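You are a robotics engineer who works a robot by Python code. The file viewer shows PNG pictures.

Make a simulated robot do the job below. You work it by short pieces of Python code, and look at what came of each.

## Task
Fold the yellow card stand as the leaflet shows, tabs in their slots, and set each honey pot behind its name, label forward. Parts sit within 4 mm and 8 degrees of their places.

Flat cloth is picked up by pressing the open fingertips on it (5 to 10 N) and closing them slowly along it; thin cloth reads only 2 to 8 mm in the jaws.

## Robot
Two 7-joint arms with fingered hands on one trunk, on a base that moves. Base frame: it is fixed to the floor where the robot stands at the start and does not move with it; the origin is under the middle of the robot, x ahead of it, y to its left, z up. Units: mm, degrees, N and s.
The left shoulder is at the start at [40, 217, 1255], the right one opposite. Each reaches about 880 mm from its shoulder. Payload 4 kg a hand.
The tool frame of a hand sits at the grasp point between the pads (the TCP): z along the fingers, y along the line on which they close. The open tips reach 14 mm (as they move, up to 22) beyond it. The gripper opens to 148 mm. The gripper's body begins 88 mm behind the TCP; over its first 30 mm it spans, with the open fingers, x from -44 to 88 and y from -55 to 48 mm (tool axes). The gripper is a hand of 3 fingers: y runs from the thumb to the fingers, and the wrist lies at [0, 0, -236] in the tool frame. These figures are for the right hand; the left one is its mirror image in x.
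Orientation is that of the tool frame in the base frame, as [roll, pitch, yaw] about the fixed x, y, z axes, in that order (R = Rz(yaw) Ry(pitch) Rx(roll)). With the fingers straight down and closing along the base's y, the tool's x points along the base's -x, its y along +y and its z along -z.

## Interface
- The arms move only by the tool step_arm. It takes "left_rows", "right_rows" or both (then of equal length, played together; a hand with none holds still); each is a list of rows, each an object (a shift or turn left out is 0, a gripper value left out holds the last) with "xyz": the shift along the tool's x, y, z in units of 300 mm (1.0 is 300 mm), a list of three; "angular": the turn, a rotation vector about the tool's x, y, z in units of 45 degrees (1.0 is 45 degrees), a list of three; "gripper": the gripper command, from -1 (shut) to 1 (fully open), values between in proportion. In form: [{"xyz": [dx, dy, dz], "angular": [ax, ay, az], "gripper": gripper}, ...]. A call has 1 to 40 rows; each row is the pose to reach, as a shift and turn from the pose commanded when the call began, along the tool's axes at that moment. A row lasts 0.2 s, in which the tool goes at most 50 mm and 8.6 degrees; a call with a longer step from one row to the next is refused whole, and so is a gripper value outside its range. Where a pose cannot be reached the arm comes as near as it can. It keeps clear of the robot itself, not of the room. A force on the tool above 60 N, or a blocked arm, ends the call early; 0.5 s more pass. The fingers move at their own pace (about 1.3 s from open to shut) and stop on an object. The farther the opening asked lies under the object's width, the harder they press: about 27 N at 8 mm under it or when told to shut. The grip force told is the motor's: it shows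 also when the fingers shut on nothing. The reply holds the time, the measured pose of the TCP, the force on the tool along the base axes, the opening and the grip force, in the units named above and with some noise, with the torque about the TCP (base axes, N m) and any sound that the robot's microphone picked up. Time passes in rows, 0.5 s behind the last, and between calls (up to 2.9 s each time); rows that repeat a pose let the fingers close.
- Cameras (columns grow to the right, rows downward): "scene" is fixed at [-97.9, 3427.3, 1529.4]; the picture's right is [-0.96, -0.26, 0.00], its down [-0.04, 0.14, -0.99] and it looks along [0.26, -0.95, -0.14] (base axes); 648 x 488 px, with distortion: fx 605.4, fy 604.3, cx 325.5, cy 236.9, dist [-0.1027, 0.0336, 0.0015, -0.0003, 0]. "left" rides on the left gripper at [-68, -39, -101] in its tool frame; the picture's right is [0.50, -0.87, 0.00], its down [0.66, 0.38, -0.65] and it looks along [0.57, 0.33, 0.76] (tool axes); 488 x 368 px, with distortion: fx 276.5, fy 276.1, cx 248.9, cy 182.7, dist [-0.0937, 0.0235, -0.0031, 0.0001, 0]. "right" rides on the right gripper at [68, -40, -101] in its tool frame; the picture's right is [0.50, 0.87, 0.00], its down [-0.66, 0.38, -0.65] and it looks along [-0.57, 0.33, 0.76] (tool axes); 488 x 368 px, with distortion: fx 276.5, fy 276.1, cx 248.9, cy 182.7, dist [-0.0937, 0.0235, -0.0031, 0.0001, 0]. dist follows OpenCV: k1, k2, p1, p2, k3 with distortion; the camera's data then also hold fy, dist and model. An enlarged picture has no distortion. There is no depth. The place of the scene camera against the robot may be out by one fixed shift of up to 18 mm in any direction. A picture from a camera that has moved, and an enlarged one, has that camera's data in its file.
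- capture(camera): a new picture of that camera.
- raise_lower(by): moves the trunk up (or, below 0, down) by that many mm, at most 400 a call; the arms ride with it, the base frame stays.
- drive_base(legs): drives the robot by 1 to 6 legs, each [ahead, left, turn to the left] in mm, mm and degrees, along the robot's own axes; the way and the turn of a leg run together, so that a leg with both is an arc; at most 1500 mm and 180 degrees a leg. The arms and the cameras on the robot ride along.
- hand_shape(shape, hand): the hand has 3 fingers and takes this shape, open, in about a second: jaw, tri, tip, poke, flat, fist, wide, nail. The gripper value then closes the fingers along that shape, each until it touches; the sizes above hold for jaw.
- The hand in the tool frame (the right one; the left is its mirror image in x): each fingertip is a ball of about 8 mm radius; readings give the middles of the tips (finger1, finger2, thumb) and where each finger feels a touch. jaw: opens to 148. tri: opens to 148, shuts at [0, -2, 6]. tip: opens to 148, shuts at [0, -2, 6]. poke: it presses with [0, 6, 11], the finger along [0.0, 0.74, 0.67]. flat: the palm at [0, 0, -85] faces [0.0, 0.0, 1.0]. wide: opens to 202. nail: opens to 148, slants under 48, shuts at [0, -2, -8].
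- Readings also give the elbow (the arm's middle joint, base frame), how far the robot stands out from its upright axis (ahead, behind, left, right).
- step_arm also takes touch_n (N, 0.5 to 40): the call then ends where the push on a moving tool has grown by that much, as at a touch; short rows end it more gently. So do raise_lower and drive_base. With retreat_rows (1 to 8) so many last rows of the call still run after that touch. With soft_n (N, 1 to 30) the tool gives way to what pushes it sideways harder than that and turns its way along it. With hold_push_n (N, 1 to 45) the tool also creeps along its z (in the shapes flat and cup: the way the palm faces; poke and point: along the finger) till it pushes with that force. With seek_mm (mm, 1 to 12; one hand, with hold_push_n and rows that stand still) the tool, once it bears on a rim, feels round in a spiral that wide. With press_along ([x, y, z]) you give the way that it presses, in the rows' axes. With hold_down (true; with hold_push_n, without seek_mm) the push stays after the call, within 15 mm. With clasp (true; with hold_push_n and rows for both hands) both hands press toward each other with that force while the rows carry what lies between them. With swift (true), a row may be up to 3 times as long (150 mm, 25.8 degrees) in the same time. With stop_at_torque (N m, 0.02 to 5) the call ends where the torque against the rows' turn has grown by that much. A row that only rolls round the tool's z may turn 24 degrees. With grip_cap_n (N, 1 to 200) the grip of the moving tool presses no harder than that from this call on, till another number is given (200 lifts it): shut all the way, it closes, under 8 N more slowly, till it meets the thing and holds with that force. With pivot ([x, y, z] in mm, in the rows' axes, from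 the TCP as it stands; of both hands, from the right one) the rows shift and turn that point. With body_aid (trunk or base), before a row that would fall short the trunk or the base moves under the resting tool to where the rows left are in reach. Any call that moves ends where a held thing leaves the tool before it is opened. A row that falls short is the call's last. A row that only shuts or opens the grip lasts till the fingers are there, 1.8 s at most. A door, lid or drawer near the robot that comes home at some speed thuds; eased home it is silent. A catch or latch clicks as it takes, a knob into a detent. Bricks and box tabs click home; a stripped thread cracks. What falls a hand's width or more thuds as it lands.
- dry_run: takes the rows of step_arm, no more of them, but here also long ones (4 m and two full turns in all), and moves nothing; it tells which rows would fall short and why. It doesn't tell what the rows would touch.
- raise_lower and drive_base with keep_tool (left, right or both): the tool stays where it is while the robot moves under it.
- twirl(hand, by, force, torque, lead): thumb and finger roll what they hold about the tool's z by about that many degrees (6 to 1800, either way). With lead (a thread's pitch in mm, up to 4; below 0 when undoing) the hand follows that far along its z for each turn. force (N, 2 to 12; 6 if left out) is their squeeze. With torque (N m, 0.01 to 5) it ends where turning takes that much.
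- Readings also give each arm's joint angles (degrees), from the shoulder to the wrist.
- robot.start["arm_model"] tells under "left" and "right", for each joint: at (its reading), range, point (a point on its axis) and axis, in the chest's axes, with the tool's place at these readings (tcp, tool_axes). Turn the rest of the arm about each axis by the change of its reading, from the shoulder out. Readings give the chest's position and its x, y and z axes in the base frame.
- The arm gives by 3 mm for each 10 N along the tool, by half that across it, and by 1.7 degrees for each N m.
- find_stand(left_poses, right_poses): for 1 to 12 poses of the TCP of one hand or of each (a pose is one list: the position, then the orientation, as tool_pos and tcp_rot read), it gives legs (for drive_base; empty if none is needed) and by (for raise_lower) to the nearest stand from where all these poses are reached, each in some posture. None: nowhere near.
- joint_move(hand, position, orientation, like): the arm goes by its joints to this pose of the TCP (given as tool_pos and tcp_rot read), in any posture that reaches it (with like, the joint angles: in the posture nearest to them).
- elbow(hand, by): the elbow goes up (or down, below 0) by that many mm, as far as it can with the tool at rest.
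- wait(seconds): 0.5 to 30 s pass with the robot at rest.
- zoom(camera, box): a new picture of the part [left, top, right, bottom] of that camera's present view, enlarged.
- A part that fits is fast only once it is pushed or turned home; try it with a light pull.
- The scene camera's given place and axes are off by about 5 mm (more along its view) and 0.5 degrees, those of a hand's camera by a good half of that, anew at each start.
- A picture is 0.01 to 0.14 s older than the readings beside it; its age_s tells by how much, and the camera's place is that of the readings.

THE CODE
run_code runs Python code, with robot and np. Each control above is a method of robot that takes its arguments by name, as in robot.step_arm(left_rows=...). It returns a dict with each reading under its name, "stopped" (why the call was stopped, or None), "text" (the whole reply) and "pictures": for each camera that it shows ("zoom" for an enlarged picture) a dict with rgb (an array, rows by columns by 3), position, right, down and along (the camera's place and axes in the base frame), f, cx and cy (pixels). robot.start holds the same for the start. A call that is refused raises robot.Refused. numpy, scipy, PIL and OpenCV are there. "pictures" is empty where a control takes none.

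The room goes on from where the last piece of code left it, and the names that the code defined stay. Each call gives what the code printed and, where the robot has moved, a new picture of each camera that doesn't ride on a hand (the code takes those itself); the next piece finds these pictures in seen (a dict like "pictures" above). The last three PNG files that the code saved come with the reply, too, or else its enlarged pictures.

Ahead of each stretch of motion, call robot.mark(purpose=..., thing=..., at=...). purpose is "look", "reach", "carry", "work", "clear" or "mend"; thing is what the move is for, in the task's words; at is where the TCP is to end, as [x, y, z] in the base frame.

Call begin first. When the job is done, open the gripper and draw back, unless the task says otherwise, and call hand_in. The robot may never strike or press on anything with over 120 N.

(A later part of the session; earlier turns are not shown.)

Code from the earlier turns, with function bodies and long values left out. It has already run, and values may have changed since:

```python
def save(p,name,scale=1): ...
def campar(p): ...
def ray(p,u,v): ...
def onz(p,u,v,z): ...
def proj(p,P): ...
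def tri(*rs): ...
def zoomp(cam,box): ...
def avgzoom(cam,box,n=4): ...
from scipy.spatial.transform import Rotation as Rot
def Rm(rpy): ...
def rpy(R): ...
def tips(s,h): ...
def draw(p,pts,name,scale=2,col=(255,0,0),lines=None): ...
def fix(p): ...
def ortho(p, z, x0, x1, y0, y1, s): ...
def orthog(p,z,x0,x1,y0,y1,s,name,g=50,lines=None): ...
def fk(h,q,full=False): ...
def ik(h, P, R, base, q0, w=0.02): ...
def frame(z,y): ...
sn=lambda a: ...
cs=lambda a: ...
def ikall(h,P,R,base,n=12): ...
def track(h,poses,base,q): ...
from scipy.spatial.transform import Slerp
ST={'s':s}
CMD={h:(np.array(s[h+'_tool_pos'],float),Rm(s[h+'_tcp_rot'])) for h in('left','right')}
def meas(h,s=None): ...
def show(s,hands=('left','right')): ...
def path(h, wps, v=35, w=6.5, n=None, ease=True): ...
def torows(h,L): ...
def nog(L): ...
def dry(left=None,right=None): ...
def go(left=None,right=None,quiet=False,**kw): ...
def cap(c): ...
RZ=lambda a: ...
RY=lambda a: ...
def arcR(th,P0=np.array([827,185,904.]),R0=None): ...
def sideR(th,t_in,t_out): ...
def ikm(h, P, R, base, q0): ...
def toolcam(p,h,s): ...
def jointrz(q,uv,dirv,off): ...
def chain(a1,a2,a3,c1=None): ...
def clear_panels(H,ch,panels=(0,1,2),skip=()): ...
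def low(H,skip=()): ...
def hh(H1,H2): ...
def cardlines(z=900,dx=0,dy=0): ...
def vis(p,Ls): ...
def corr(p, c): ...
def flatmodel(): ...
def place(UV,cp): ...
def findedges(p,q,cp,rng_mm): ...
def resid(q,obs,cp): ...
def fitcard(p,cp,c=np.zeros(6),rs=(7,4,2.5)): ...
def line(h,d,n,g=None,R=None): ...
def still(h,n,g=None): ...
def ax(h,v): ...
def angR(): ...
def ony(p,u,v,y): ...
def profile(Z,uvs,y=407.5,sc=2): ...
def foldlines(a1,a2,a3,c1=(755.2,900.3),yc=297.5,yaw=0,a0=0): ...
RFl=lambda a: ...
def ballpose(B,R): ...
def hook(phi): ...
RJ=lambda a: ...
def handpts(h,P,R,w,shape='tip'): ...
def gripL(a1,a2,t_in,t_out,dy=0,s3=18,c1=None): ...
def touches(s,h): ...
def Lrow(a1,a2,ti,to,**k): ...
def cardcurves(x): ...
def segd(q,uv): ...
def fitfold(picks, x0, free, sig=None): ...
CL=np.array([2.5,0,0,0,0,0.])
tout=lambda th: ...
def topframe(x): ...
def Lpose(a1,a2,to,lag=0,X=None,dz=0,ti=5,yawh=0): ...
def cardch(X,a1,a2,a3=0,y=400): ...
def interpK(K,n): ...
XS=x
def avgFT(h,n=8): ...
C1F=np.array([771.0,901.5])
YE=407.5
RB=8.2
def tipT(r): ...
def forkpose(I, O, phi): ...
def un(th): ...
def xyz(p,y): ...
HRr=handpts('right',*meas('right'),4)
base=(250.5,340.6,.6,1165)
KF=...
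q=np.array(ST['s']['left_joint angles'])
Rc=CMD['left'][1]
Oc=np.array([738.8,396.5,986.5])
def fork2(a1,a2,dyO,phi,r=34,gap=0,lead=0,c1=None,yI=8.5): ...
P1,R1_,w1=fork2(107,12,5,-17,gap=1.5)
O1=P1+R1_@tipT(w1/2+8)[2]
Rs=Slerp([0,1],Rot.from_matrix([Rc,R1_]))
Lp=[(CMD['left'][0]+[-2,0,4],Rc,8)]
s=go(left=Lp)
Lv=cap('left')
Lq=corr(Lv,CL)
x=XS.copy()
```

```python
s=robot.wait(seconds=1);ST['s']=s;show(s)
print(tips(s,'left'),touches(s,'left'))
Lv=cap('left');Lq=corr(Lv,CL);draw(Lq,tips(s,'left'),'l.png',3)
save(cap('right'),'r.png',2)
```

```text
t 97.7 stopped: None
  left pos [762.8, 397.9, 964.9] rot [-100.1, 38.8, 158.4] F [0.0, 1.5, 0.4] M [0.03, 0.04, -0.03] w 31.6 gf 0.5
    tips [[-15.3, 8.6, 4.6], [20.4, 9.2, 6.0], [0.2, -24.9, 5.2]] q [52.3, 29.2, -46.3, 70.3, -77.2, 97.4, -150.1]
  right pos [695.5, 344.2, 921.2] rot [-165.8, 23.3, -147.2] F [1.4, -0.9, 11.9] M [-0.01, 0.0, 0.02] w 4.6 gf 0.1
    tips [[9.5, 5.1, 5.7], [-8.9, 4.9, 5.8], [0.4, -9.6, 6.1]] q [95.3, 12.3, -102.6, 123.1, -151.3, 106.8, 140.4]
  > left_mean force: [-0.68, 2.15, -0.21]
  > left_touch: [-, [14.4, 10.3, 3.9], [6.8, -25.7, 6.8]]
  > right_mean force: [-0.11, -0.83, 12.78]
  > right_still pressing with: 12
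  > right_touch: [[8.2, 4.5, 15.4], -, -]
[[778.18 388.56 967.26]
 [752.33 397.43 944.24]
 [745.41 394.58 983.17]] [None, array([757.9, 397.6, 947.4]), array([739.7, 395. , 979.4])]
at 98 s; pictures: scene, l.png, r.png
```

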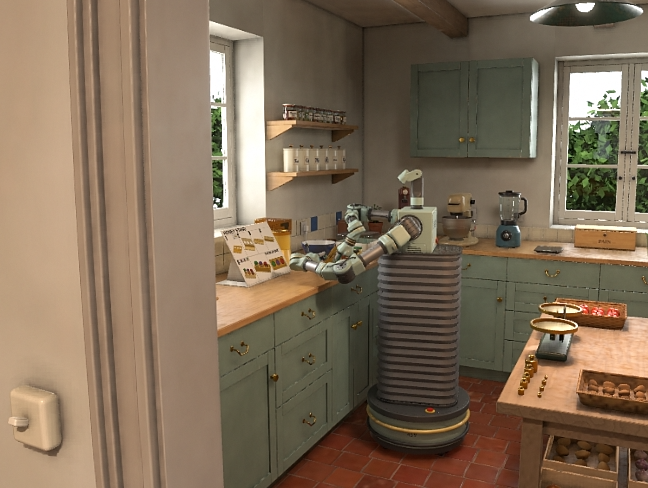

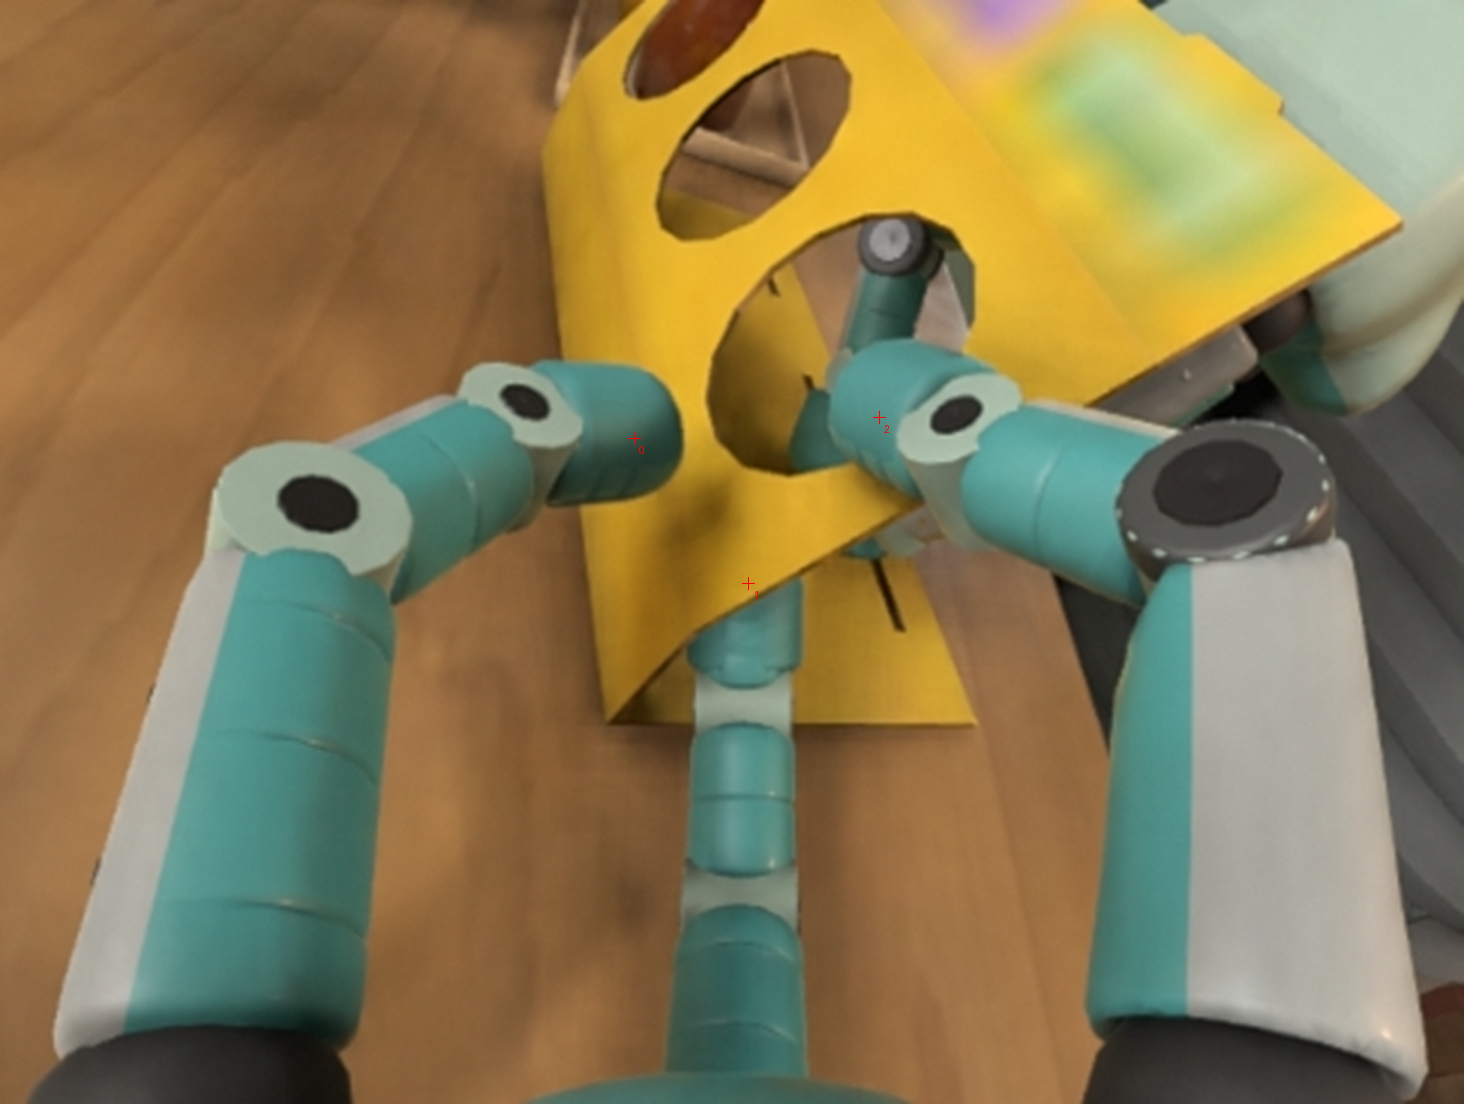

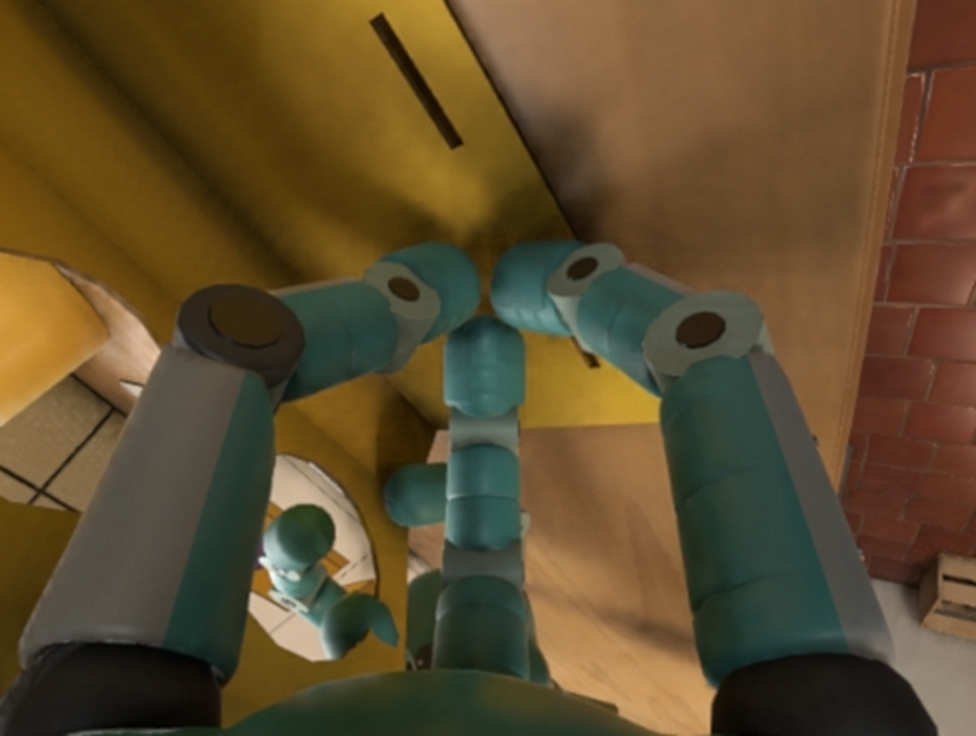

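```python
s=go(left=[(CMD['left'][0],CMD['left'][1],w1)],grip_cap_n=200)
print(tips(s,'left'),touches(s,'left'))
Lv=cap('left');Lq=corr(Lv,CL);draw(Lq,tips(s,'left'),'l.png',3)
```

```text
t 98.5 stopped: None
  left pos [763.4, 396.9, 963.4] rot [-99.8, 38.8, 158.4] F [0.4, 1.7, 0.5] M [0.01, 0.02, -0.02] w 33.7 gf 0.4
    tips [[-16.8, 10.0, 4.5], [20.5, 10.5, 5.7], [-0.2, -26.7, 5.8]] q [52.2, 29.2, -46.3, 70.4, -77.2, 97.4, -150.1]
  > left_mean force: [0.25, 1.39, -0.05]
  > left_touch: [-, [14.8, 12.1, 4.5], [6.7, -28.5, 8.2]]
  > right_mean force: [1.55, -0.22, 10.97]
  > right_still pressing with: 12
  > right_touch: [[8.9, 6.2, 14.1], -, -]
  > left joints allow a turn about the tool's z of: [20.0, -360.0]
[[780.75 387.09 965.65]
 [753.73 396.61 941.73]
 [745.01 393.14 983.26]] [None, array([759.2, 396. , 944.2]), array([738.2, 393. , 980. ])]
at 98 s; pictures: scene, l.png
```

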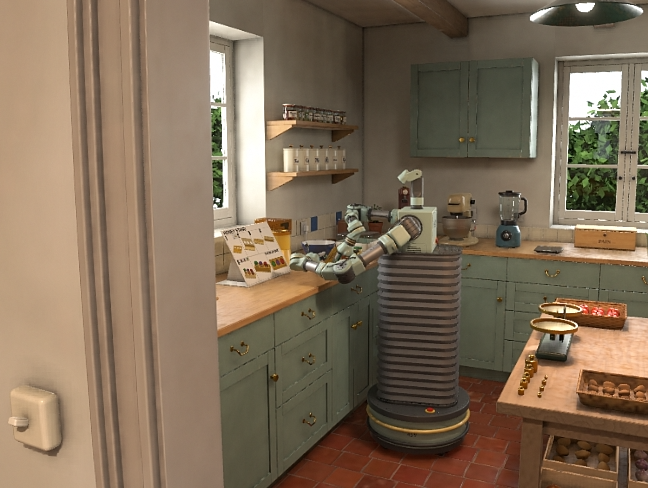

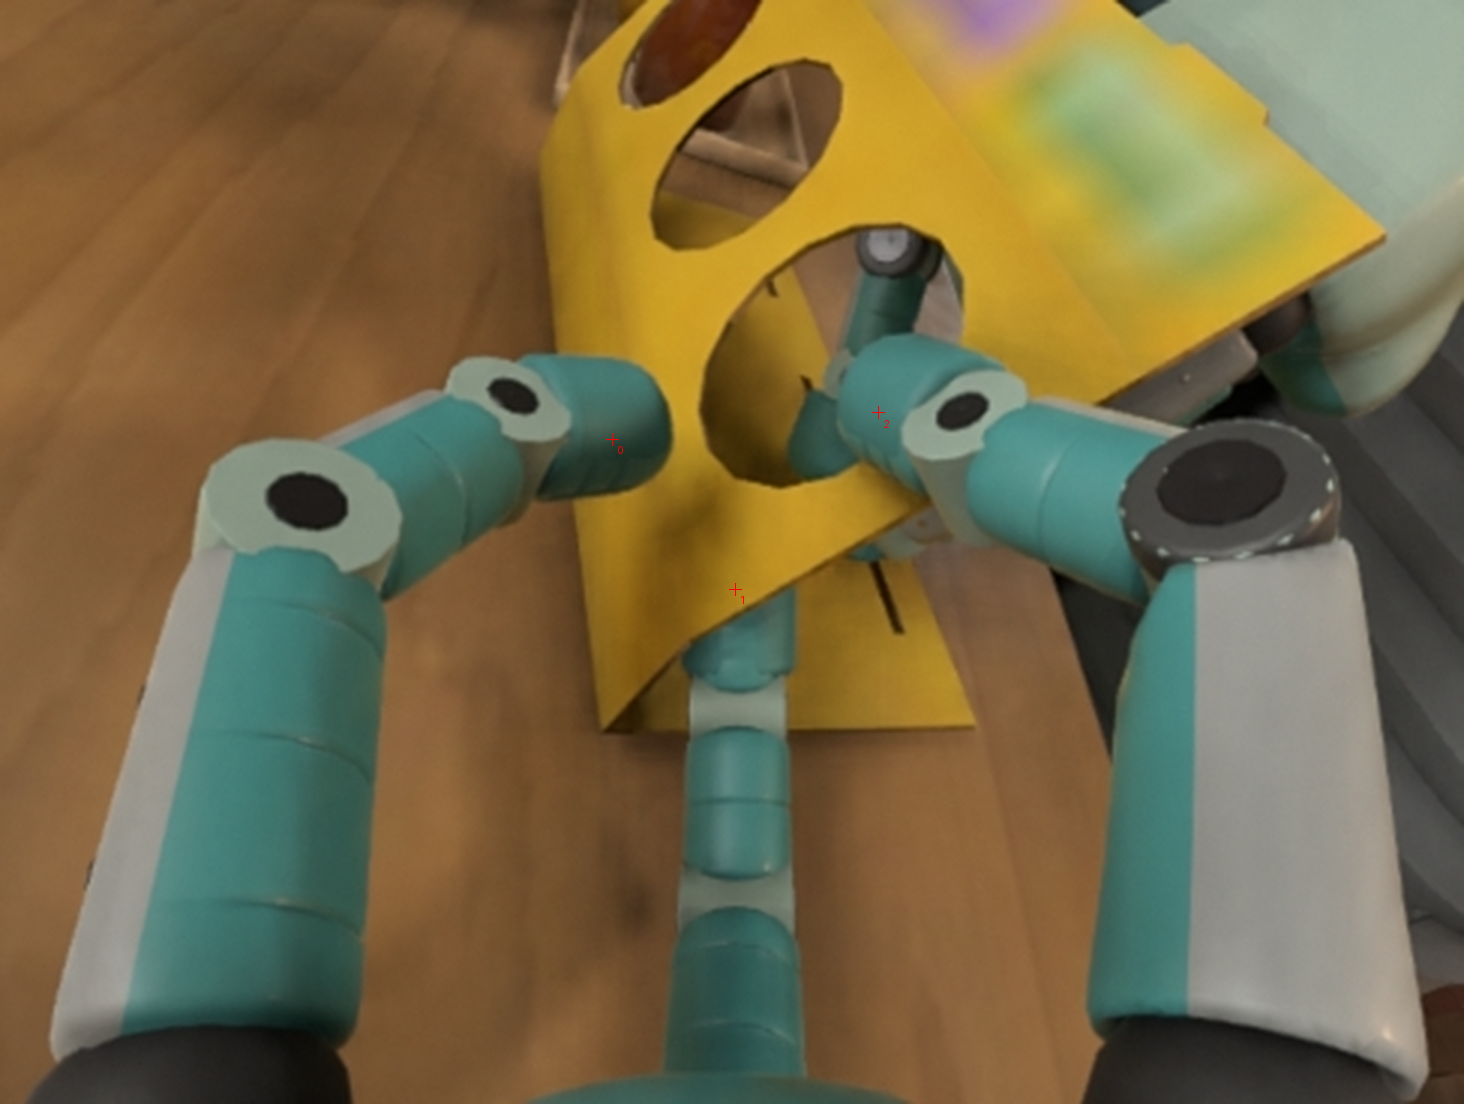

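```python
for i in range(2):
    s=robot.wait(seconds=1.5);ST['s']=s;show(s,['left']);print(tips(s,'left'),touches(s,'left'))
Lv=cap('left');Lq=corr(Lv,CL);draw(Lq,tips(s,'left'),'l.png',3)
```

```text
t 100.0 stopped: None
  left pos [763.3, 396.8, 963.4] rot [-99.9, 38.8, 158.4] F [-0.1, -0.1, -0.3] M [0.02, 0.07, -0.01] w 35.2 gf 1.3
    tips [[-16.8, 10.0, 4.5], [21.0, 11.0, 7.3], [1.0, -27.7, 5.0]] q [52.2, 29.2, -46.3, 70.4, -77.2, 97.3, -150.1]
  > left_mean force: [0.22, 0.89, 0.0]
  > left_touch: [-, [14.8, 12.1, 5.5], [6.9, -29.0, 6.8]]
  > right_mean force: [1.18, -0.42, 12.02]
  > right_still pressing with: 12
  > right_touch: [[7.5, 6.4, 15.6], -, -]
[[780.66 387.01 965.65]
 [753.18 395.11 940.82]
 [743.61 394.18 983.37]] [None, array([758.8, 395. , 944.1]), array([738. , 394.2, 980.4])]
t 101.5 stopped: None
  left pos [763.3, 396.8, 963.4] rot [-99.9, 38.8, 158.4] F [-0.5, 0.3, -0.2] M [0.03, 0.03, 0.03] w 35.2 gf 0.5
    tips [[-16.8, 10.0, 4.5], [21.0, 11.0, 7.3], [1.0, -27.7, 5.0]] q [52.2, 29.2, -46.3, 70.4, -77.2, 97.3, -150.1]
  > left_mean force: [-0.15, 0.81, -0.09]
  > left_touch: [-, [15.2, 12.0, 5.2], [6.1, -29.6, 6.6]]
  > right_mean force: [0.67, -0.58, 11.14]
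  > right_still pressing with: 12
  > right_touch: [[9.2, 6.2, 13.7], -, -]
[[780.66 387.01 965.65]
 [753.18 395.11 940.82]
 [743.61 394.18 983.37]] [None, array([758.6, 395.4, 944. ]), array([738.3, 394.2, 981.4])]
at 101 s; pictures: scene, l.png
```

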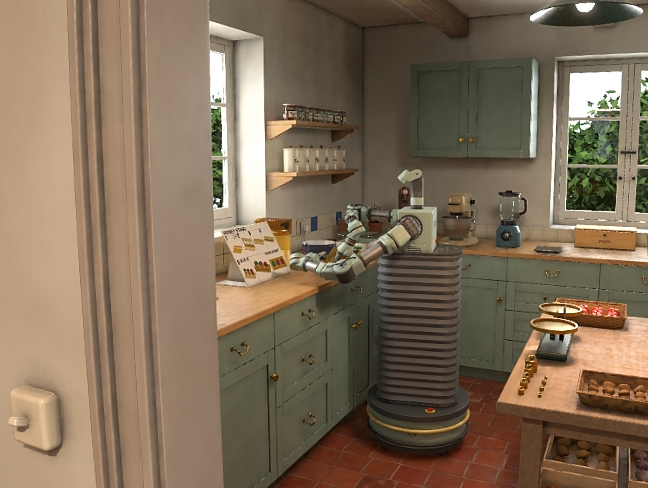

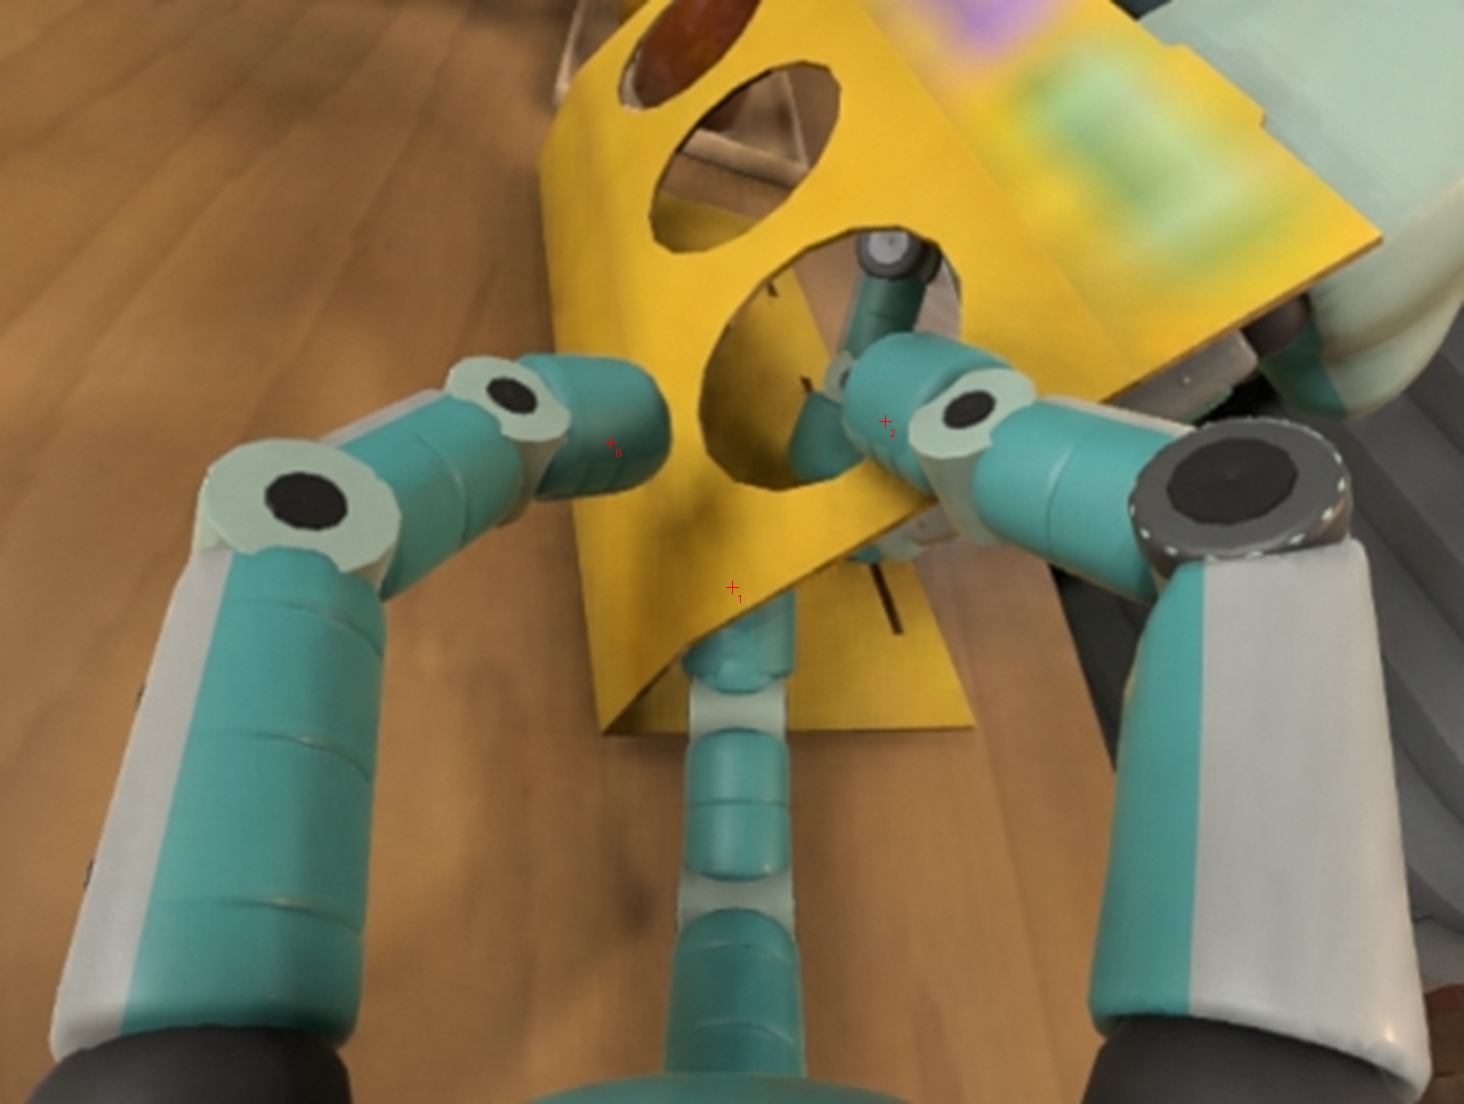

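```python
pl=[('c1+wL',604,733),('c1+wR',540,160),('tR',600,47),('c2+wL',690,643),('fL+c4',1382,238),('tL',800,577),('fL',1200,348),('c4',1115,5),('c3',1105,360),('c3',900,70),('hL',699,410),('hL',900,226),('hL',785,490),('hL',961,290),('hM',651,225),('hM',810,62),('hM',840,100),('hM',695,252),('hR',619,95),('hR',640,110),('bL',800,729),('bL+c0',975,724),('sL',899,633),('c0',918,570)]
x,r=fitfold([(Lq,3,pl)],[772,297,901.5,1,0,0,107,12,0],[0,1,2,3,4,5,6,7,8]);print(x,np.abs(r).round(1));XS=x
Cc=cardcurves(x);print(Cc['wL'][[0,-1]],Cc['tL'][-1],Cc['bL'][0])
TI=np.array([21,11,6.6]);TO=np.array([.7,-27.7,5.3])
def forkpose(I,O,phi,TI,TO):
    I=np.array(I,float);d=np.array(O,float)-I;d/=np.linalg.norm(d)
    z=np.array([0,-1.,0]);z=z-d*(z@d);z/=np.linalg.norm(z);z=Rot.from_rotvec(d*np.radians(phi)).apply(z)
    dt=(TO-TI)/np.linalg.norm(TO-TI);zt=np.array([0,0,1.]);zt=zt-dt*(zt@dt);zt/=np.linalg.norm(zt)
    R=np.stack([d,z,np.cross(d,z)],1)@np.stack([dt,zt,np.cross(dt,zt)],1).T
    return I-R@TI,R,None
RB=7.1
def fork2(a1,a2,sI,dyO,phi,lead=0,yI=9):
    ch=chain(a1,a2,0,C1F);u,n=un(a1+a2);I=ch[1]+u*sI+n*RB
    L2=np.sqrt(np.sum((TO-TI)**2)-dyO**2);dn=-2*RB+lead
    O=I+u*np.sqrt(L2**2-dn**2)+n*dn
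    return forkpose(xyz(I,YE-yI),xyz(O,YE-yI-dyO),phi,TI,TO)
KF=np.array([(104,13,11,2,-17,0,11),(98,24,9,3,-17,2,9.5),(85,42,8,4,-18,3,8.5),(70,62,8,5,-19,3,8),(50,88,8,7,-22,3,8),(32,112,11,10,-27,3,8),(26,121,12.5,11,-29,3,8)])
HRr=handpts('right',*meas('right'),4);q=np.array(ST['s']['left_joint angles']);print(meas('left')[0],meas('left')[1][:,2])
for k in KF:
    P,R,_=fork2(*k);H=handpts('left',P,R,34);q1,e,el=ikm('left',P,R,base,q)
    print(k[:2],P,R[:,2],low(H)[:1],hh(H,HRr)[0],clear_panels(HRr,chain(k[0],k[1],0,C1F))[0],q1.round(0),round(e,1))
```

```text
[771.31 296.24 907.86   0.76  -0.62   2.85  98.1   21.19   0.5 ] [0.7 0.2 0.  0.9 0.  2.5 0.8 0.1 0.3 0.7 1.  0.1 6.  4.1 0.  0.6 1.2 0.2
 0.1 0.1 0.4 0.8 0.1 0.3 0.3 0.  0.5 0.1 0.7]
[[769.85 406.22 906.68]
 [763.65 406.48 938.68]] [ 720.45  406.64 1007.44] [675.47 404.91 901.98]
[763.3 396.8 963.4] [-0.26 -0.96 -0.13]
[104.  13.] [763.55 397.41 961.31] [-0.28 -0.95 -0.11] [('fA0', 8.6)] 34.9 25.7 [  53.   28.  -48.   67.  -77.  100. -150.] 0.0
[98. 24.] [764.41 398.46 960.65] [-0.26 -0.95 -0.17] [('fA0', 8.3)] 32.5 19.4 [  53.   29.  -47.   70.  -78.   98. -153.] 0.0
[85. 42.] [769.54 398.75 959.91] [-0.24 -0.94 -0.22] [('fA0', 9.0)] 35.0 17.4 [  54.   30.  -48.   70.  -81.   97. -156.] 0.0
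[70. 62.] [775.66 398.54 957.57] [-0.23 -0.94 -0.27] [('fA0', 8.5)] 39.0 17.1 [  55.   30.  -49.   70.  -82.   96. -159.] 0.0
[50. 88.] [783.03 396.87 950.95] [-0.22 -0.91 -0.35] [('fA0', 6.3)] 42.8 16.8 [  58.   29.  -51.   70.  -86.   96. -162.] 0.0
[ 32. 112.] [785.19 394.26 943.54] [-0.21 -0.86 -0.47] [('fA1', 5.9)] 41.3 7.2 [  61.   29.  -54.   72.  -90.   95. -162.] 0.0
[ 26. 121.] [784.5  393.31 940.42] [-0.2  -0.84 -0.51] [('fA1', 4.2)] 39.7 2.1 [  61.   30.  -55.   74.  -92.   94. -161.] 0.0
at 101 s; pictures: none, as the robot has not moved
```

```python
robot.mark(purpose='work',thing='yellow card stand: fold the top over',at=[785,394,942])
CMD['left']=meas('left')
K2=np.array([(100,21,10,2.5,-17,1,10.5)]+[tuple(k) for k in KF[1:]])
def byA2(K,a2): return [float(np.interp(a2,K[:,1],K[:,j])) for j in range(K.shape[1])]
Lp=[fork2(*byA2(K2,a)) for a in(24,29,36,44,52,59,64,66)]
s=go(left=Lp,touch_n=15)
print(tips(s,'left'),touches(s,'left'))
Lv=cap('left');Lq=corr(Lv,CL);x=np.array([772,297,902,.8,0,0,67,66,0]);draw(Lq,tips(s,'left'),'l.png',3,lines=vis(Lq,cardcurves(x).values()))
```

```text
t 103.5 stopped: None
  left pos [775.0, 396.4, 957.9] rot [-115.5, 49.9, 146.2] F [-4.1, -2.1, 0.0] M [-0.08, 0.17, 0.05] w 35.8 gf 1.2
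    tips [[-16.8, 10.0, 4.5], [23.5, 8.8, 6.8], [0.6, -29.2, 6.1]] q [55.9, 29.7, -48.7, 71.3, -82.7, 95.7, -158.9]
  > left_touch: [-, [20.9, 13.4, 3.2], [6.1, -31.2, 8.6]]
  > right_still pressing with: 12
  > right_touch: [[10.9, 6.7, 12.6], -, -]
  > left joints allow a turn about the tool's z of: [10.0, -340.0]
[[791.1  385.92 963.69]
 [768.02 398.24 932.92]
 [749.54 391.69 972.73]] [None, array([774. , 400.5, 933.2]), array([744.4, 391.4, 969. ])]
at 103 s; pictures: scene, l.png
```

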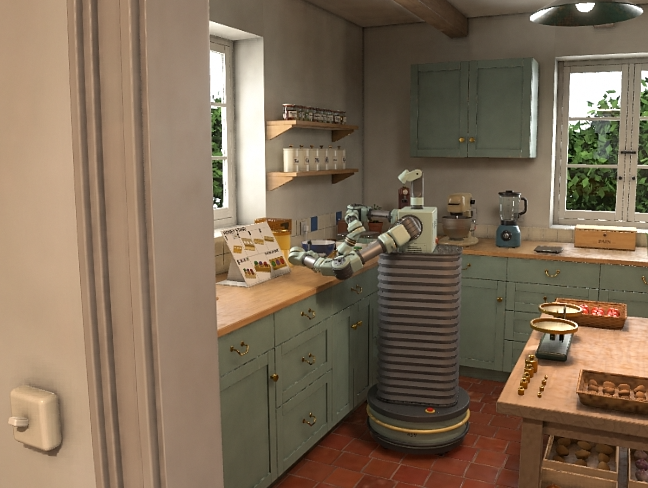

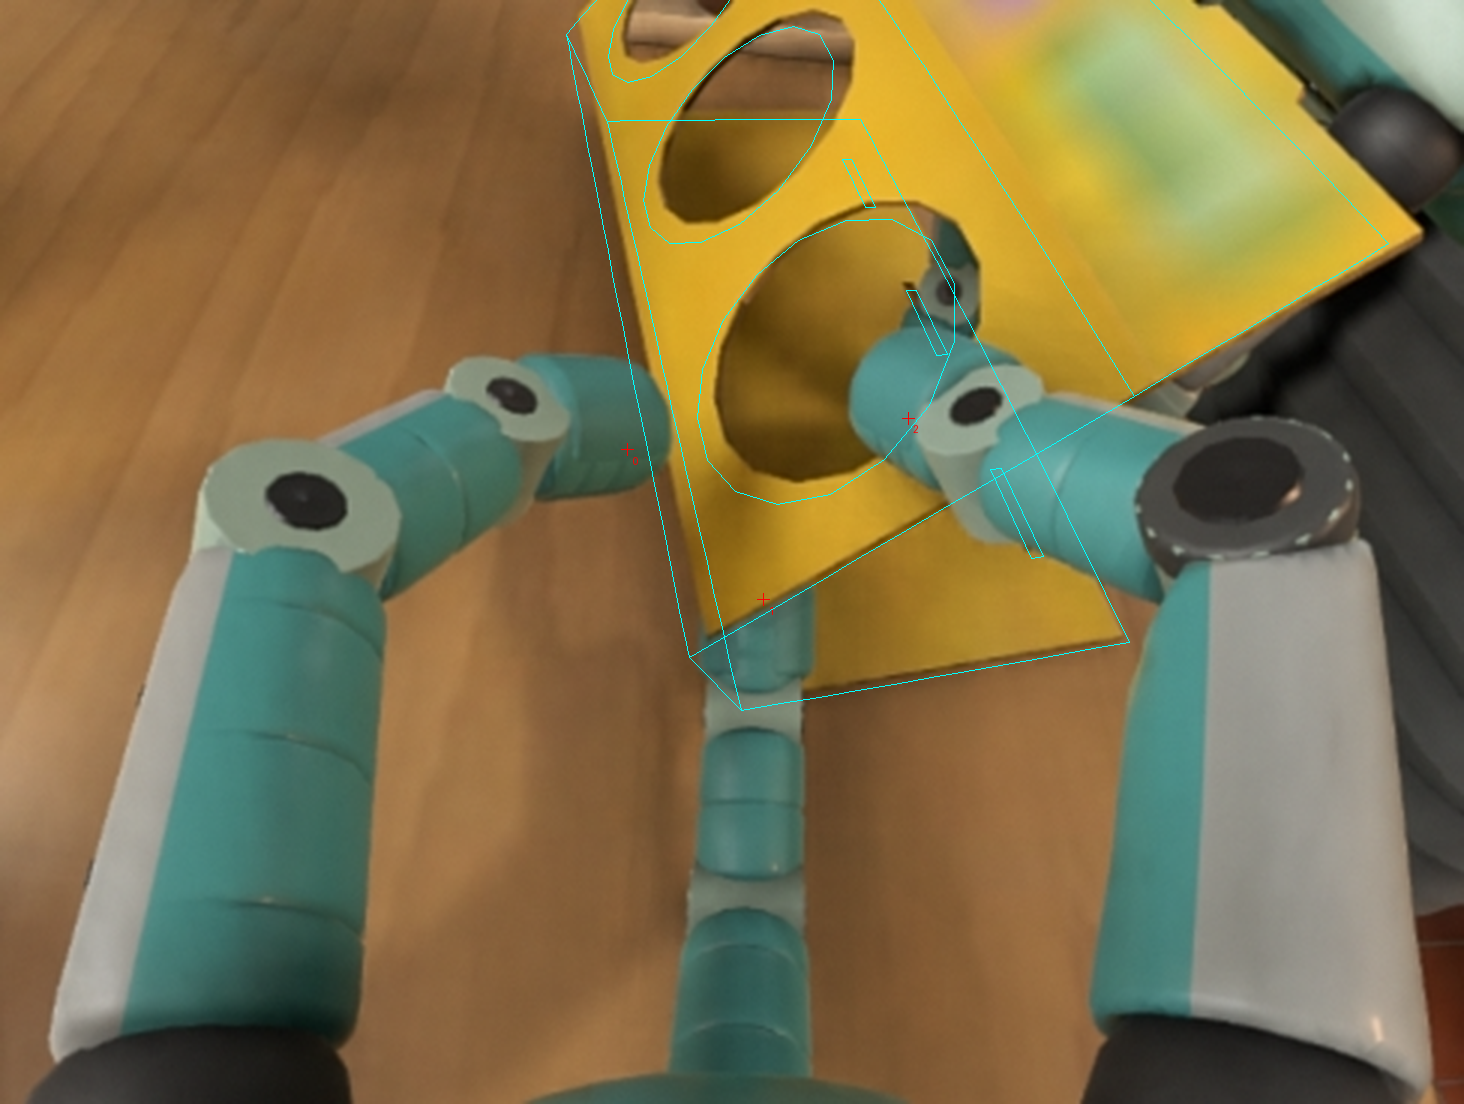

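```python
pl=[('c2+wL',709,631),('c2',580,15),('fL+c4',1421,231),('tL',830,565),('fL',1200,345),('c4',1270,60),('c3',1130,380),('c3',905,0),('hL',715,390),('hL',900,203),('hL',800,481),('hL',980,290),('hM',660,180),('hM',815,11),('hM',853,50),('hM',700,222),('hR',623,45),('hR',650,61),('bL',810,689),('bL+c0',1127,637),('sM',905,284),('c0',1090,562),('bR',760,110)]
x,r=fitfold([(Lq,3,pl)],[772,297,902.5,1,0,0,70,60,0],[0,1,2,3,4,5,6,7,8]);print(x,np.abs(r).round(1));XS=x
Cc=cardcurves(x);print(Cc['wL'][[0,-1]],Cc['tL'][-1],Cc['bL'][0])
Rv=cap('right');save(Rv,'r.png',2)
Z=avgzoom('scene',[305,235,365,280],2);save(Z,'c.png',2)
```

```text
[771.54 294.45 904.1    0.62  -0.46   1.02  72.6   59.57   3.2 ] [ 0.5  0.9  0.5  0.9  0.1  0.4  2.   4.3 11.1  2.6  0.6  1.3  0.7  0.6
  0.   0.7  0.   0.8  0.4  0.6  1.1  1.   0.4  0.4  0.1  0.3]
[[770.34 404.44 903.22]
 [779.53 404.79 934.49]] [723.96 404.66 993.7 ] [675.86 403.4  901.54]
at 103 s; pictures: r.png, c.png
```

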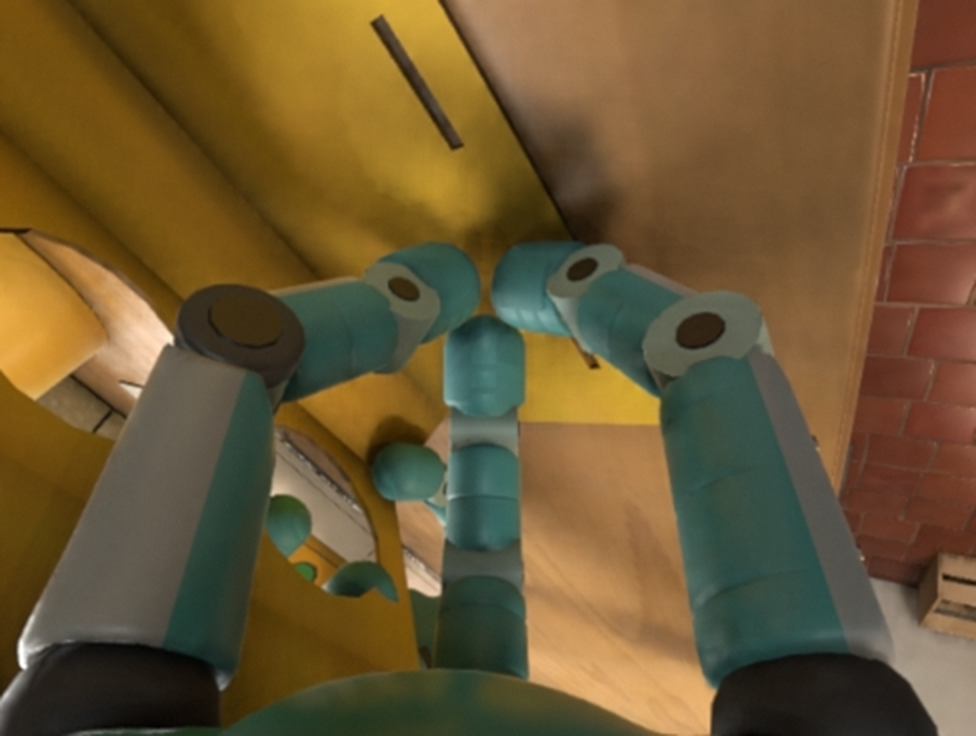

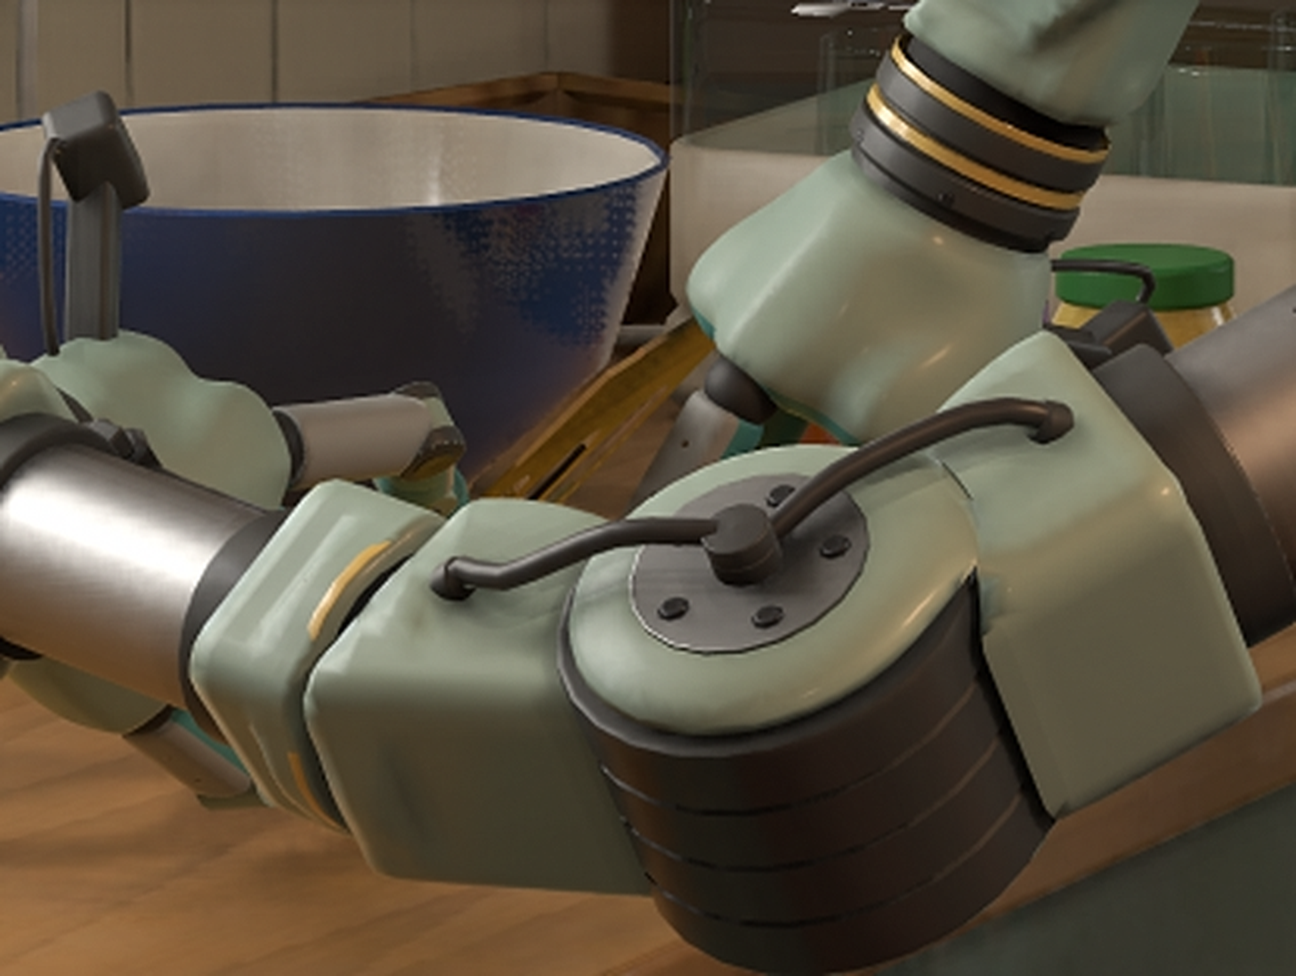

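```python
Lp=[fork2(*byA2(K2,a)) for a in(69,75,82,90,98,105,112,117,120,121)]
t=dry(left=Lp)
if 'every row' in t:
    s=go(left=Lp,touch_n=14)
    print(tips(s,'left'),touches(s,'left'))
    Lv=cap('left');Lq=corr(Lv,CL);x=np.array([772,295,903,.8,0,0,32,112,0]);draw(Lq,tips(s,'left'),'l.png',3,lines=vis(Lq,cardcurves(x).values()))
    save(cap('right'),'r.png',2)
```

```text
every row is in reach
left fingertips at the last pose, as now bent (base frame): [[798.0, 380.0, 948.0], [783.0, 400.0, 917.0], [757.0, 387.0, 950.0]]
t 105.8 stopped: None
  left pos [782.9, 394.1, 944.7] rot [-141.1, 50.1, 123.0] F [-0.8, 2.0, 6.7] M [0.06, 0.23, 0.08] w 34.8 gf 0.6
    tips [[-16.8, 10.0, 4.5], [19.2, 5.0, 4.8], [0.4, -28.0, 5.7]] q [61.8, 29.9, -54.8, 74.2, -91.6, 94.3, -160.8]
  > left_touch: [-, [22.1, 11.0, 2.3], [7.0, -31.6, 7.0]]
  > right_still pressing with: 12
  > right_touch: [[11.3, 6.0, 12.7], -, [-7.7, -47.3, -55.8]]
  > left joints allow a turn about the tool's z of: [10.0, -330.0]
[[797.01 381.47 951.31]
 [779.8  400.48 925.56]
 [755.99 388.96 952.83]] [None, array([784.8, 404.3, 922.2]), array([750.1, 391.3, 948.6])]
at 106 s; pictures: scene, l.png, r.png
```

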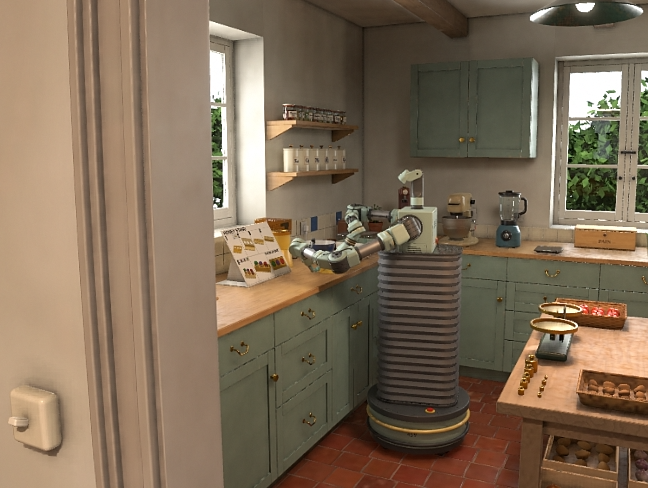

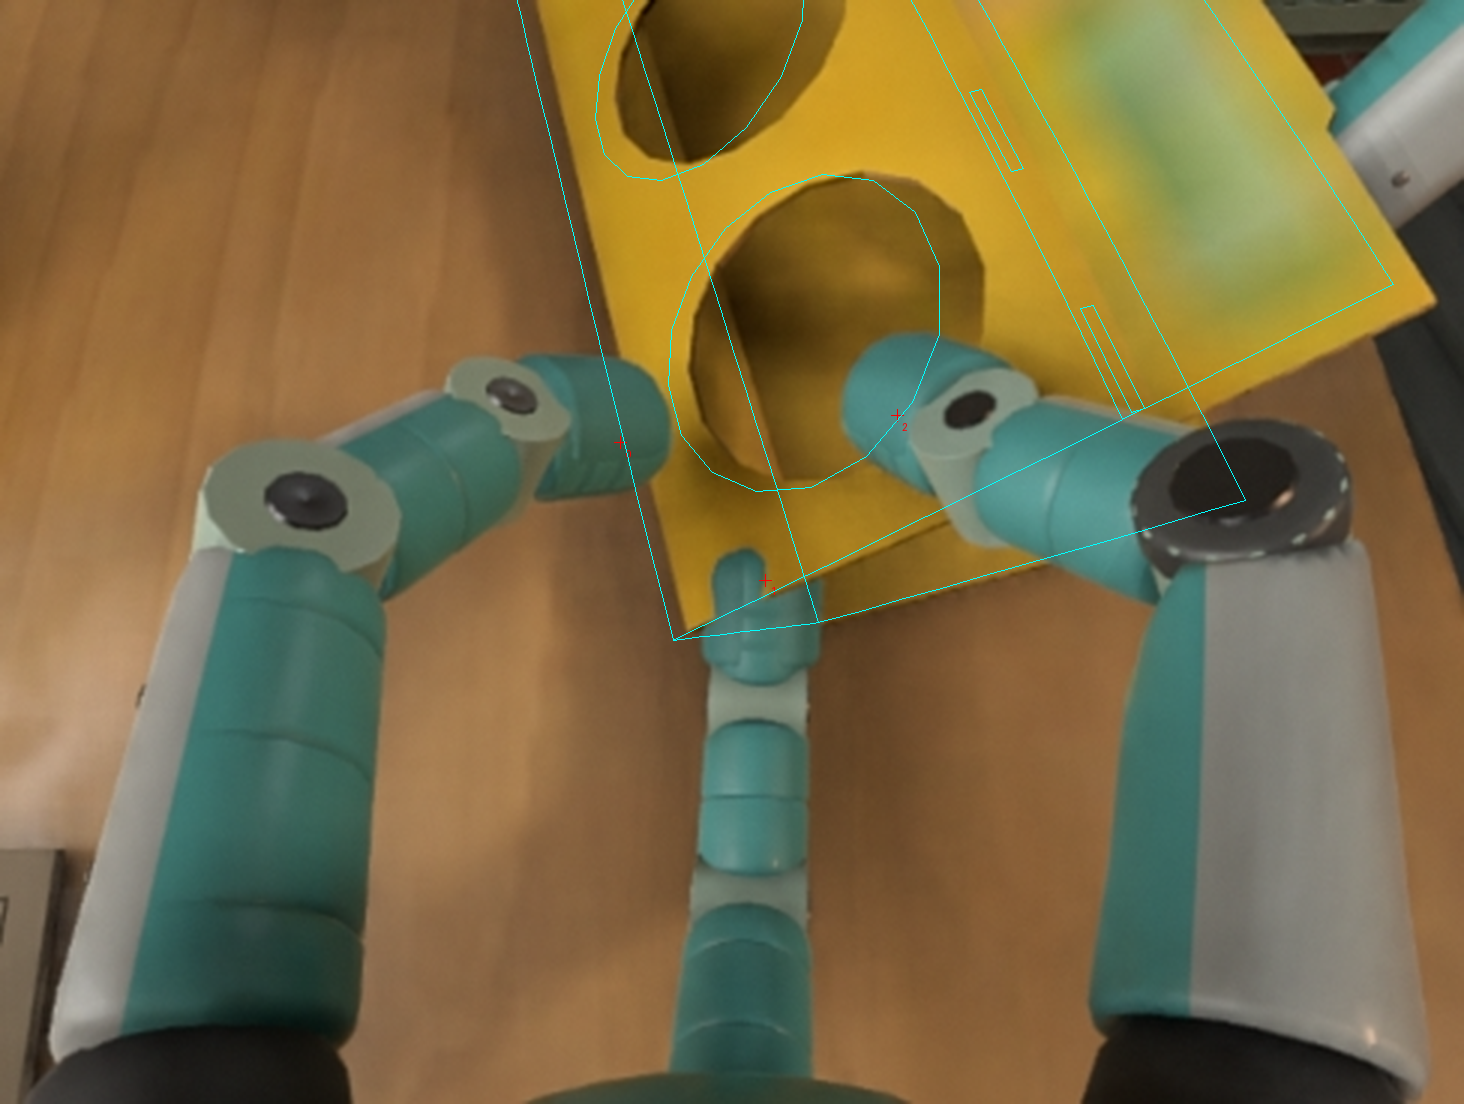

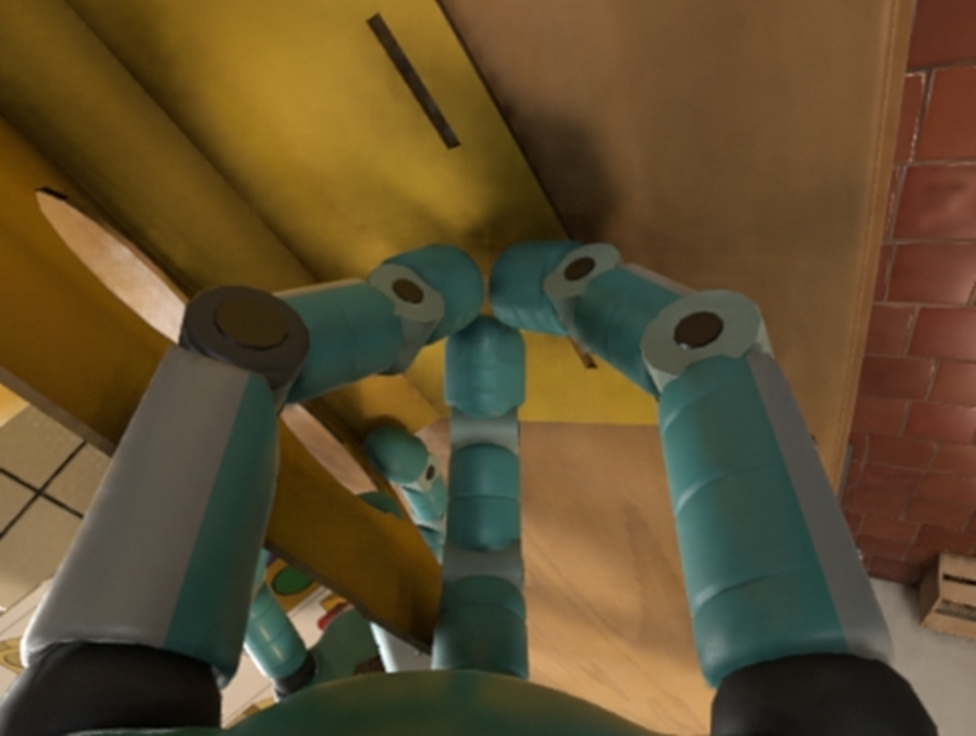

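```python
import inspect
pl=cap('left');pr=cap('right');save(pl,'l.png',2);save(pr,'r.png',2)
ps=cap('scene');save(ps,'s.png',2)
print(ST['s']['text'])
```

```text
time: 105.8
left_tool_pos: [782.9, 394.1, 944.7]
left_tcp_rot: [-141.1, 50.1, 123.0]
left_wrist_force: [-0.8, 2.0, 6.7]
left_moment: [0.06, 0.23, 0.08]
left_grip_width: 34.8
left_grasp_force: 0.6
left_shape: tip
left_fingertips: [[-16.8, 10.0, 4.5], [19.2, 5.0, 4.8], [0.4, -28.0, 5.7]]
left_touch: [-, [22.1, 11.0, 2.3], [7.0, -31.6, 7.0]]
left_joint angles: [61.8, 29.9, -54.8, 74.2, -91.6, 94.3, -160.8]
left_elbow: [581.4, 724.1, 1028.4]
right_tool_pos: [696.3, 345.5, 919.0]
right_tcp_rot: [-165.9, 23.3, -147.4]
right_wrist_force: [0.6, 0.6, 10.8]
right_still pressing with: 12
right_moment: [0.05, -0.01, -0.06]
right_grip_width: 4.5
right_grasp_force: 0.0
right_shape: jaw
right_fingertips: [[9.5, 5.1, 5.7], [-8.9, 4.9, 5.8], [0.4, -9.6, 6.1]]
right_touch: [[11.3, 6.0, 12.7], -, [-7.7, -47.3, -55.8]]
right_joint angles: [95.0, 12.2, -102.7, 122.9, -151.5, 106.6, 140.5]
right_elbow: [654.7, 78.5, 1190.3]
left joints allow a turn about the tool's z of: [10.0, -330.0]
trunk travel left (down, up): [-337.0, 168.0]
robot x, y, heading: [250.5, 340.5, 0.5]
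stands out: [635.0, 276.0, 459.0, 334.0]
chest position: [253.0, 342.5, 1166.1]
chest axes: [[1.0, 0.0077, -0.0033], [-0.0077, 1.0, -0.0011], [0.0033, 0.0012, 1.0]]
at 106 s; pictures: l.png, r.png, s.png
```

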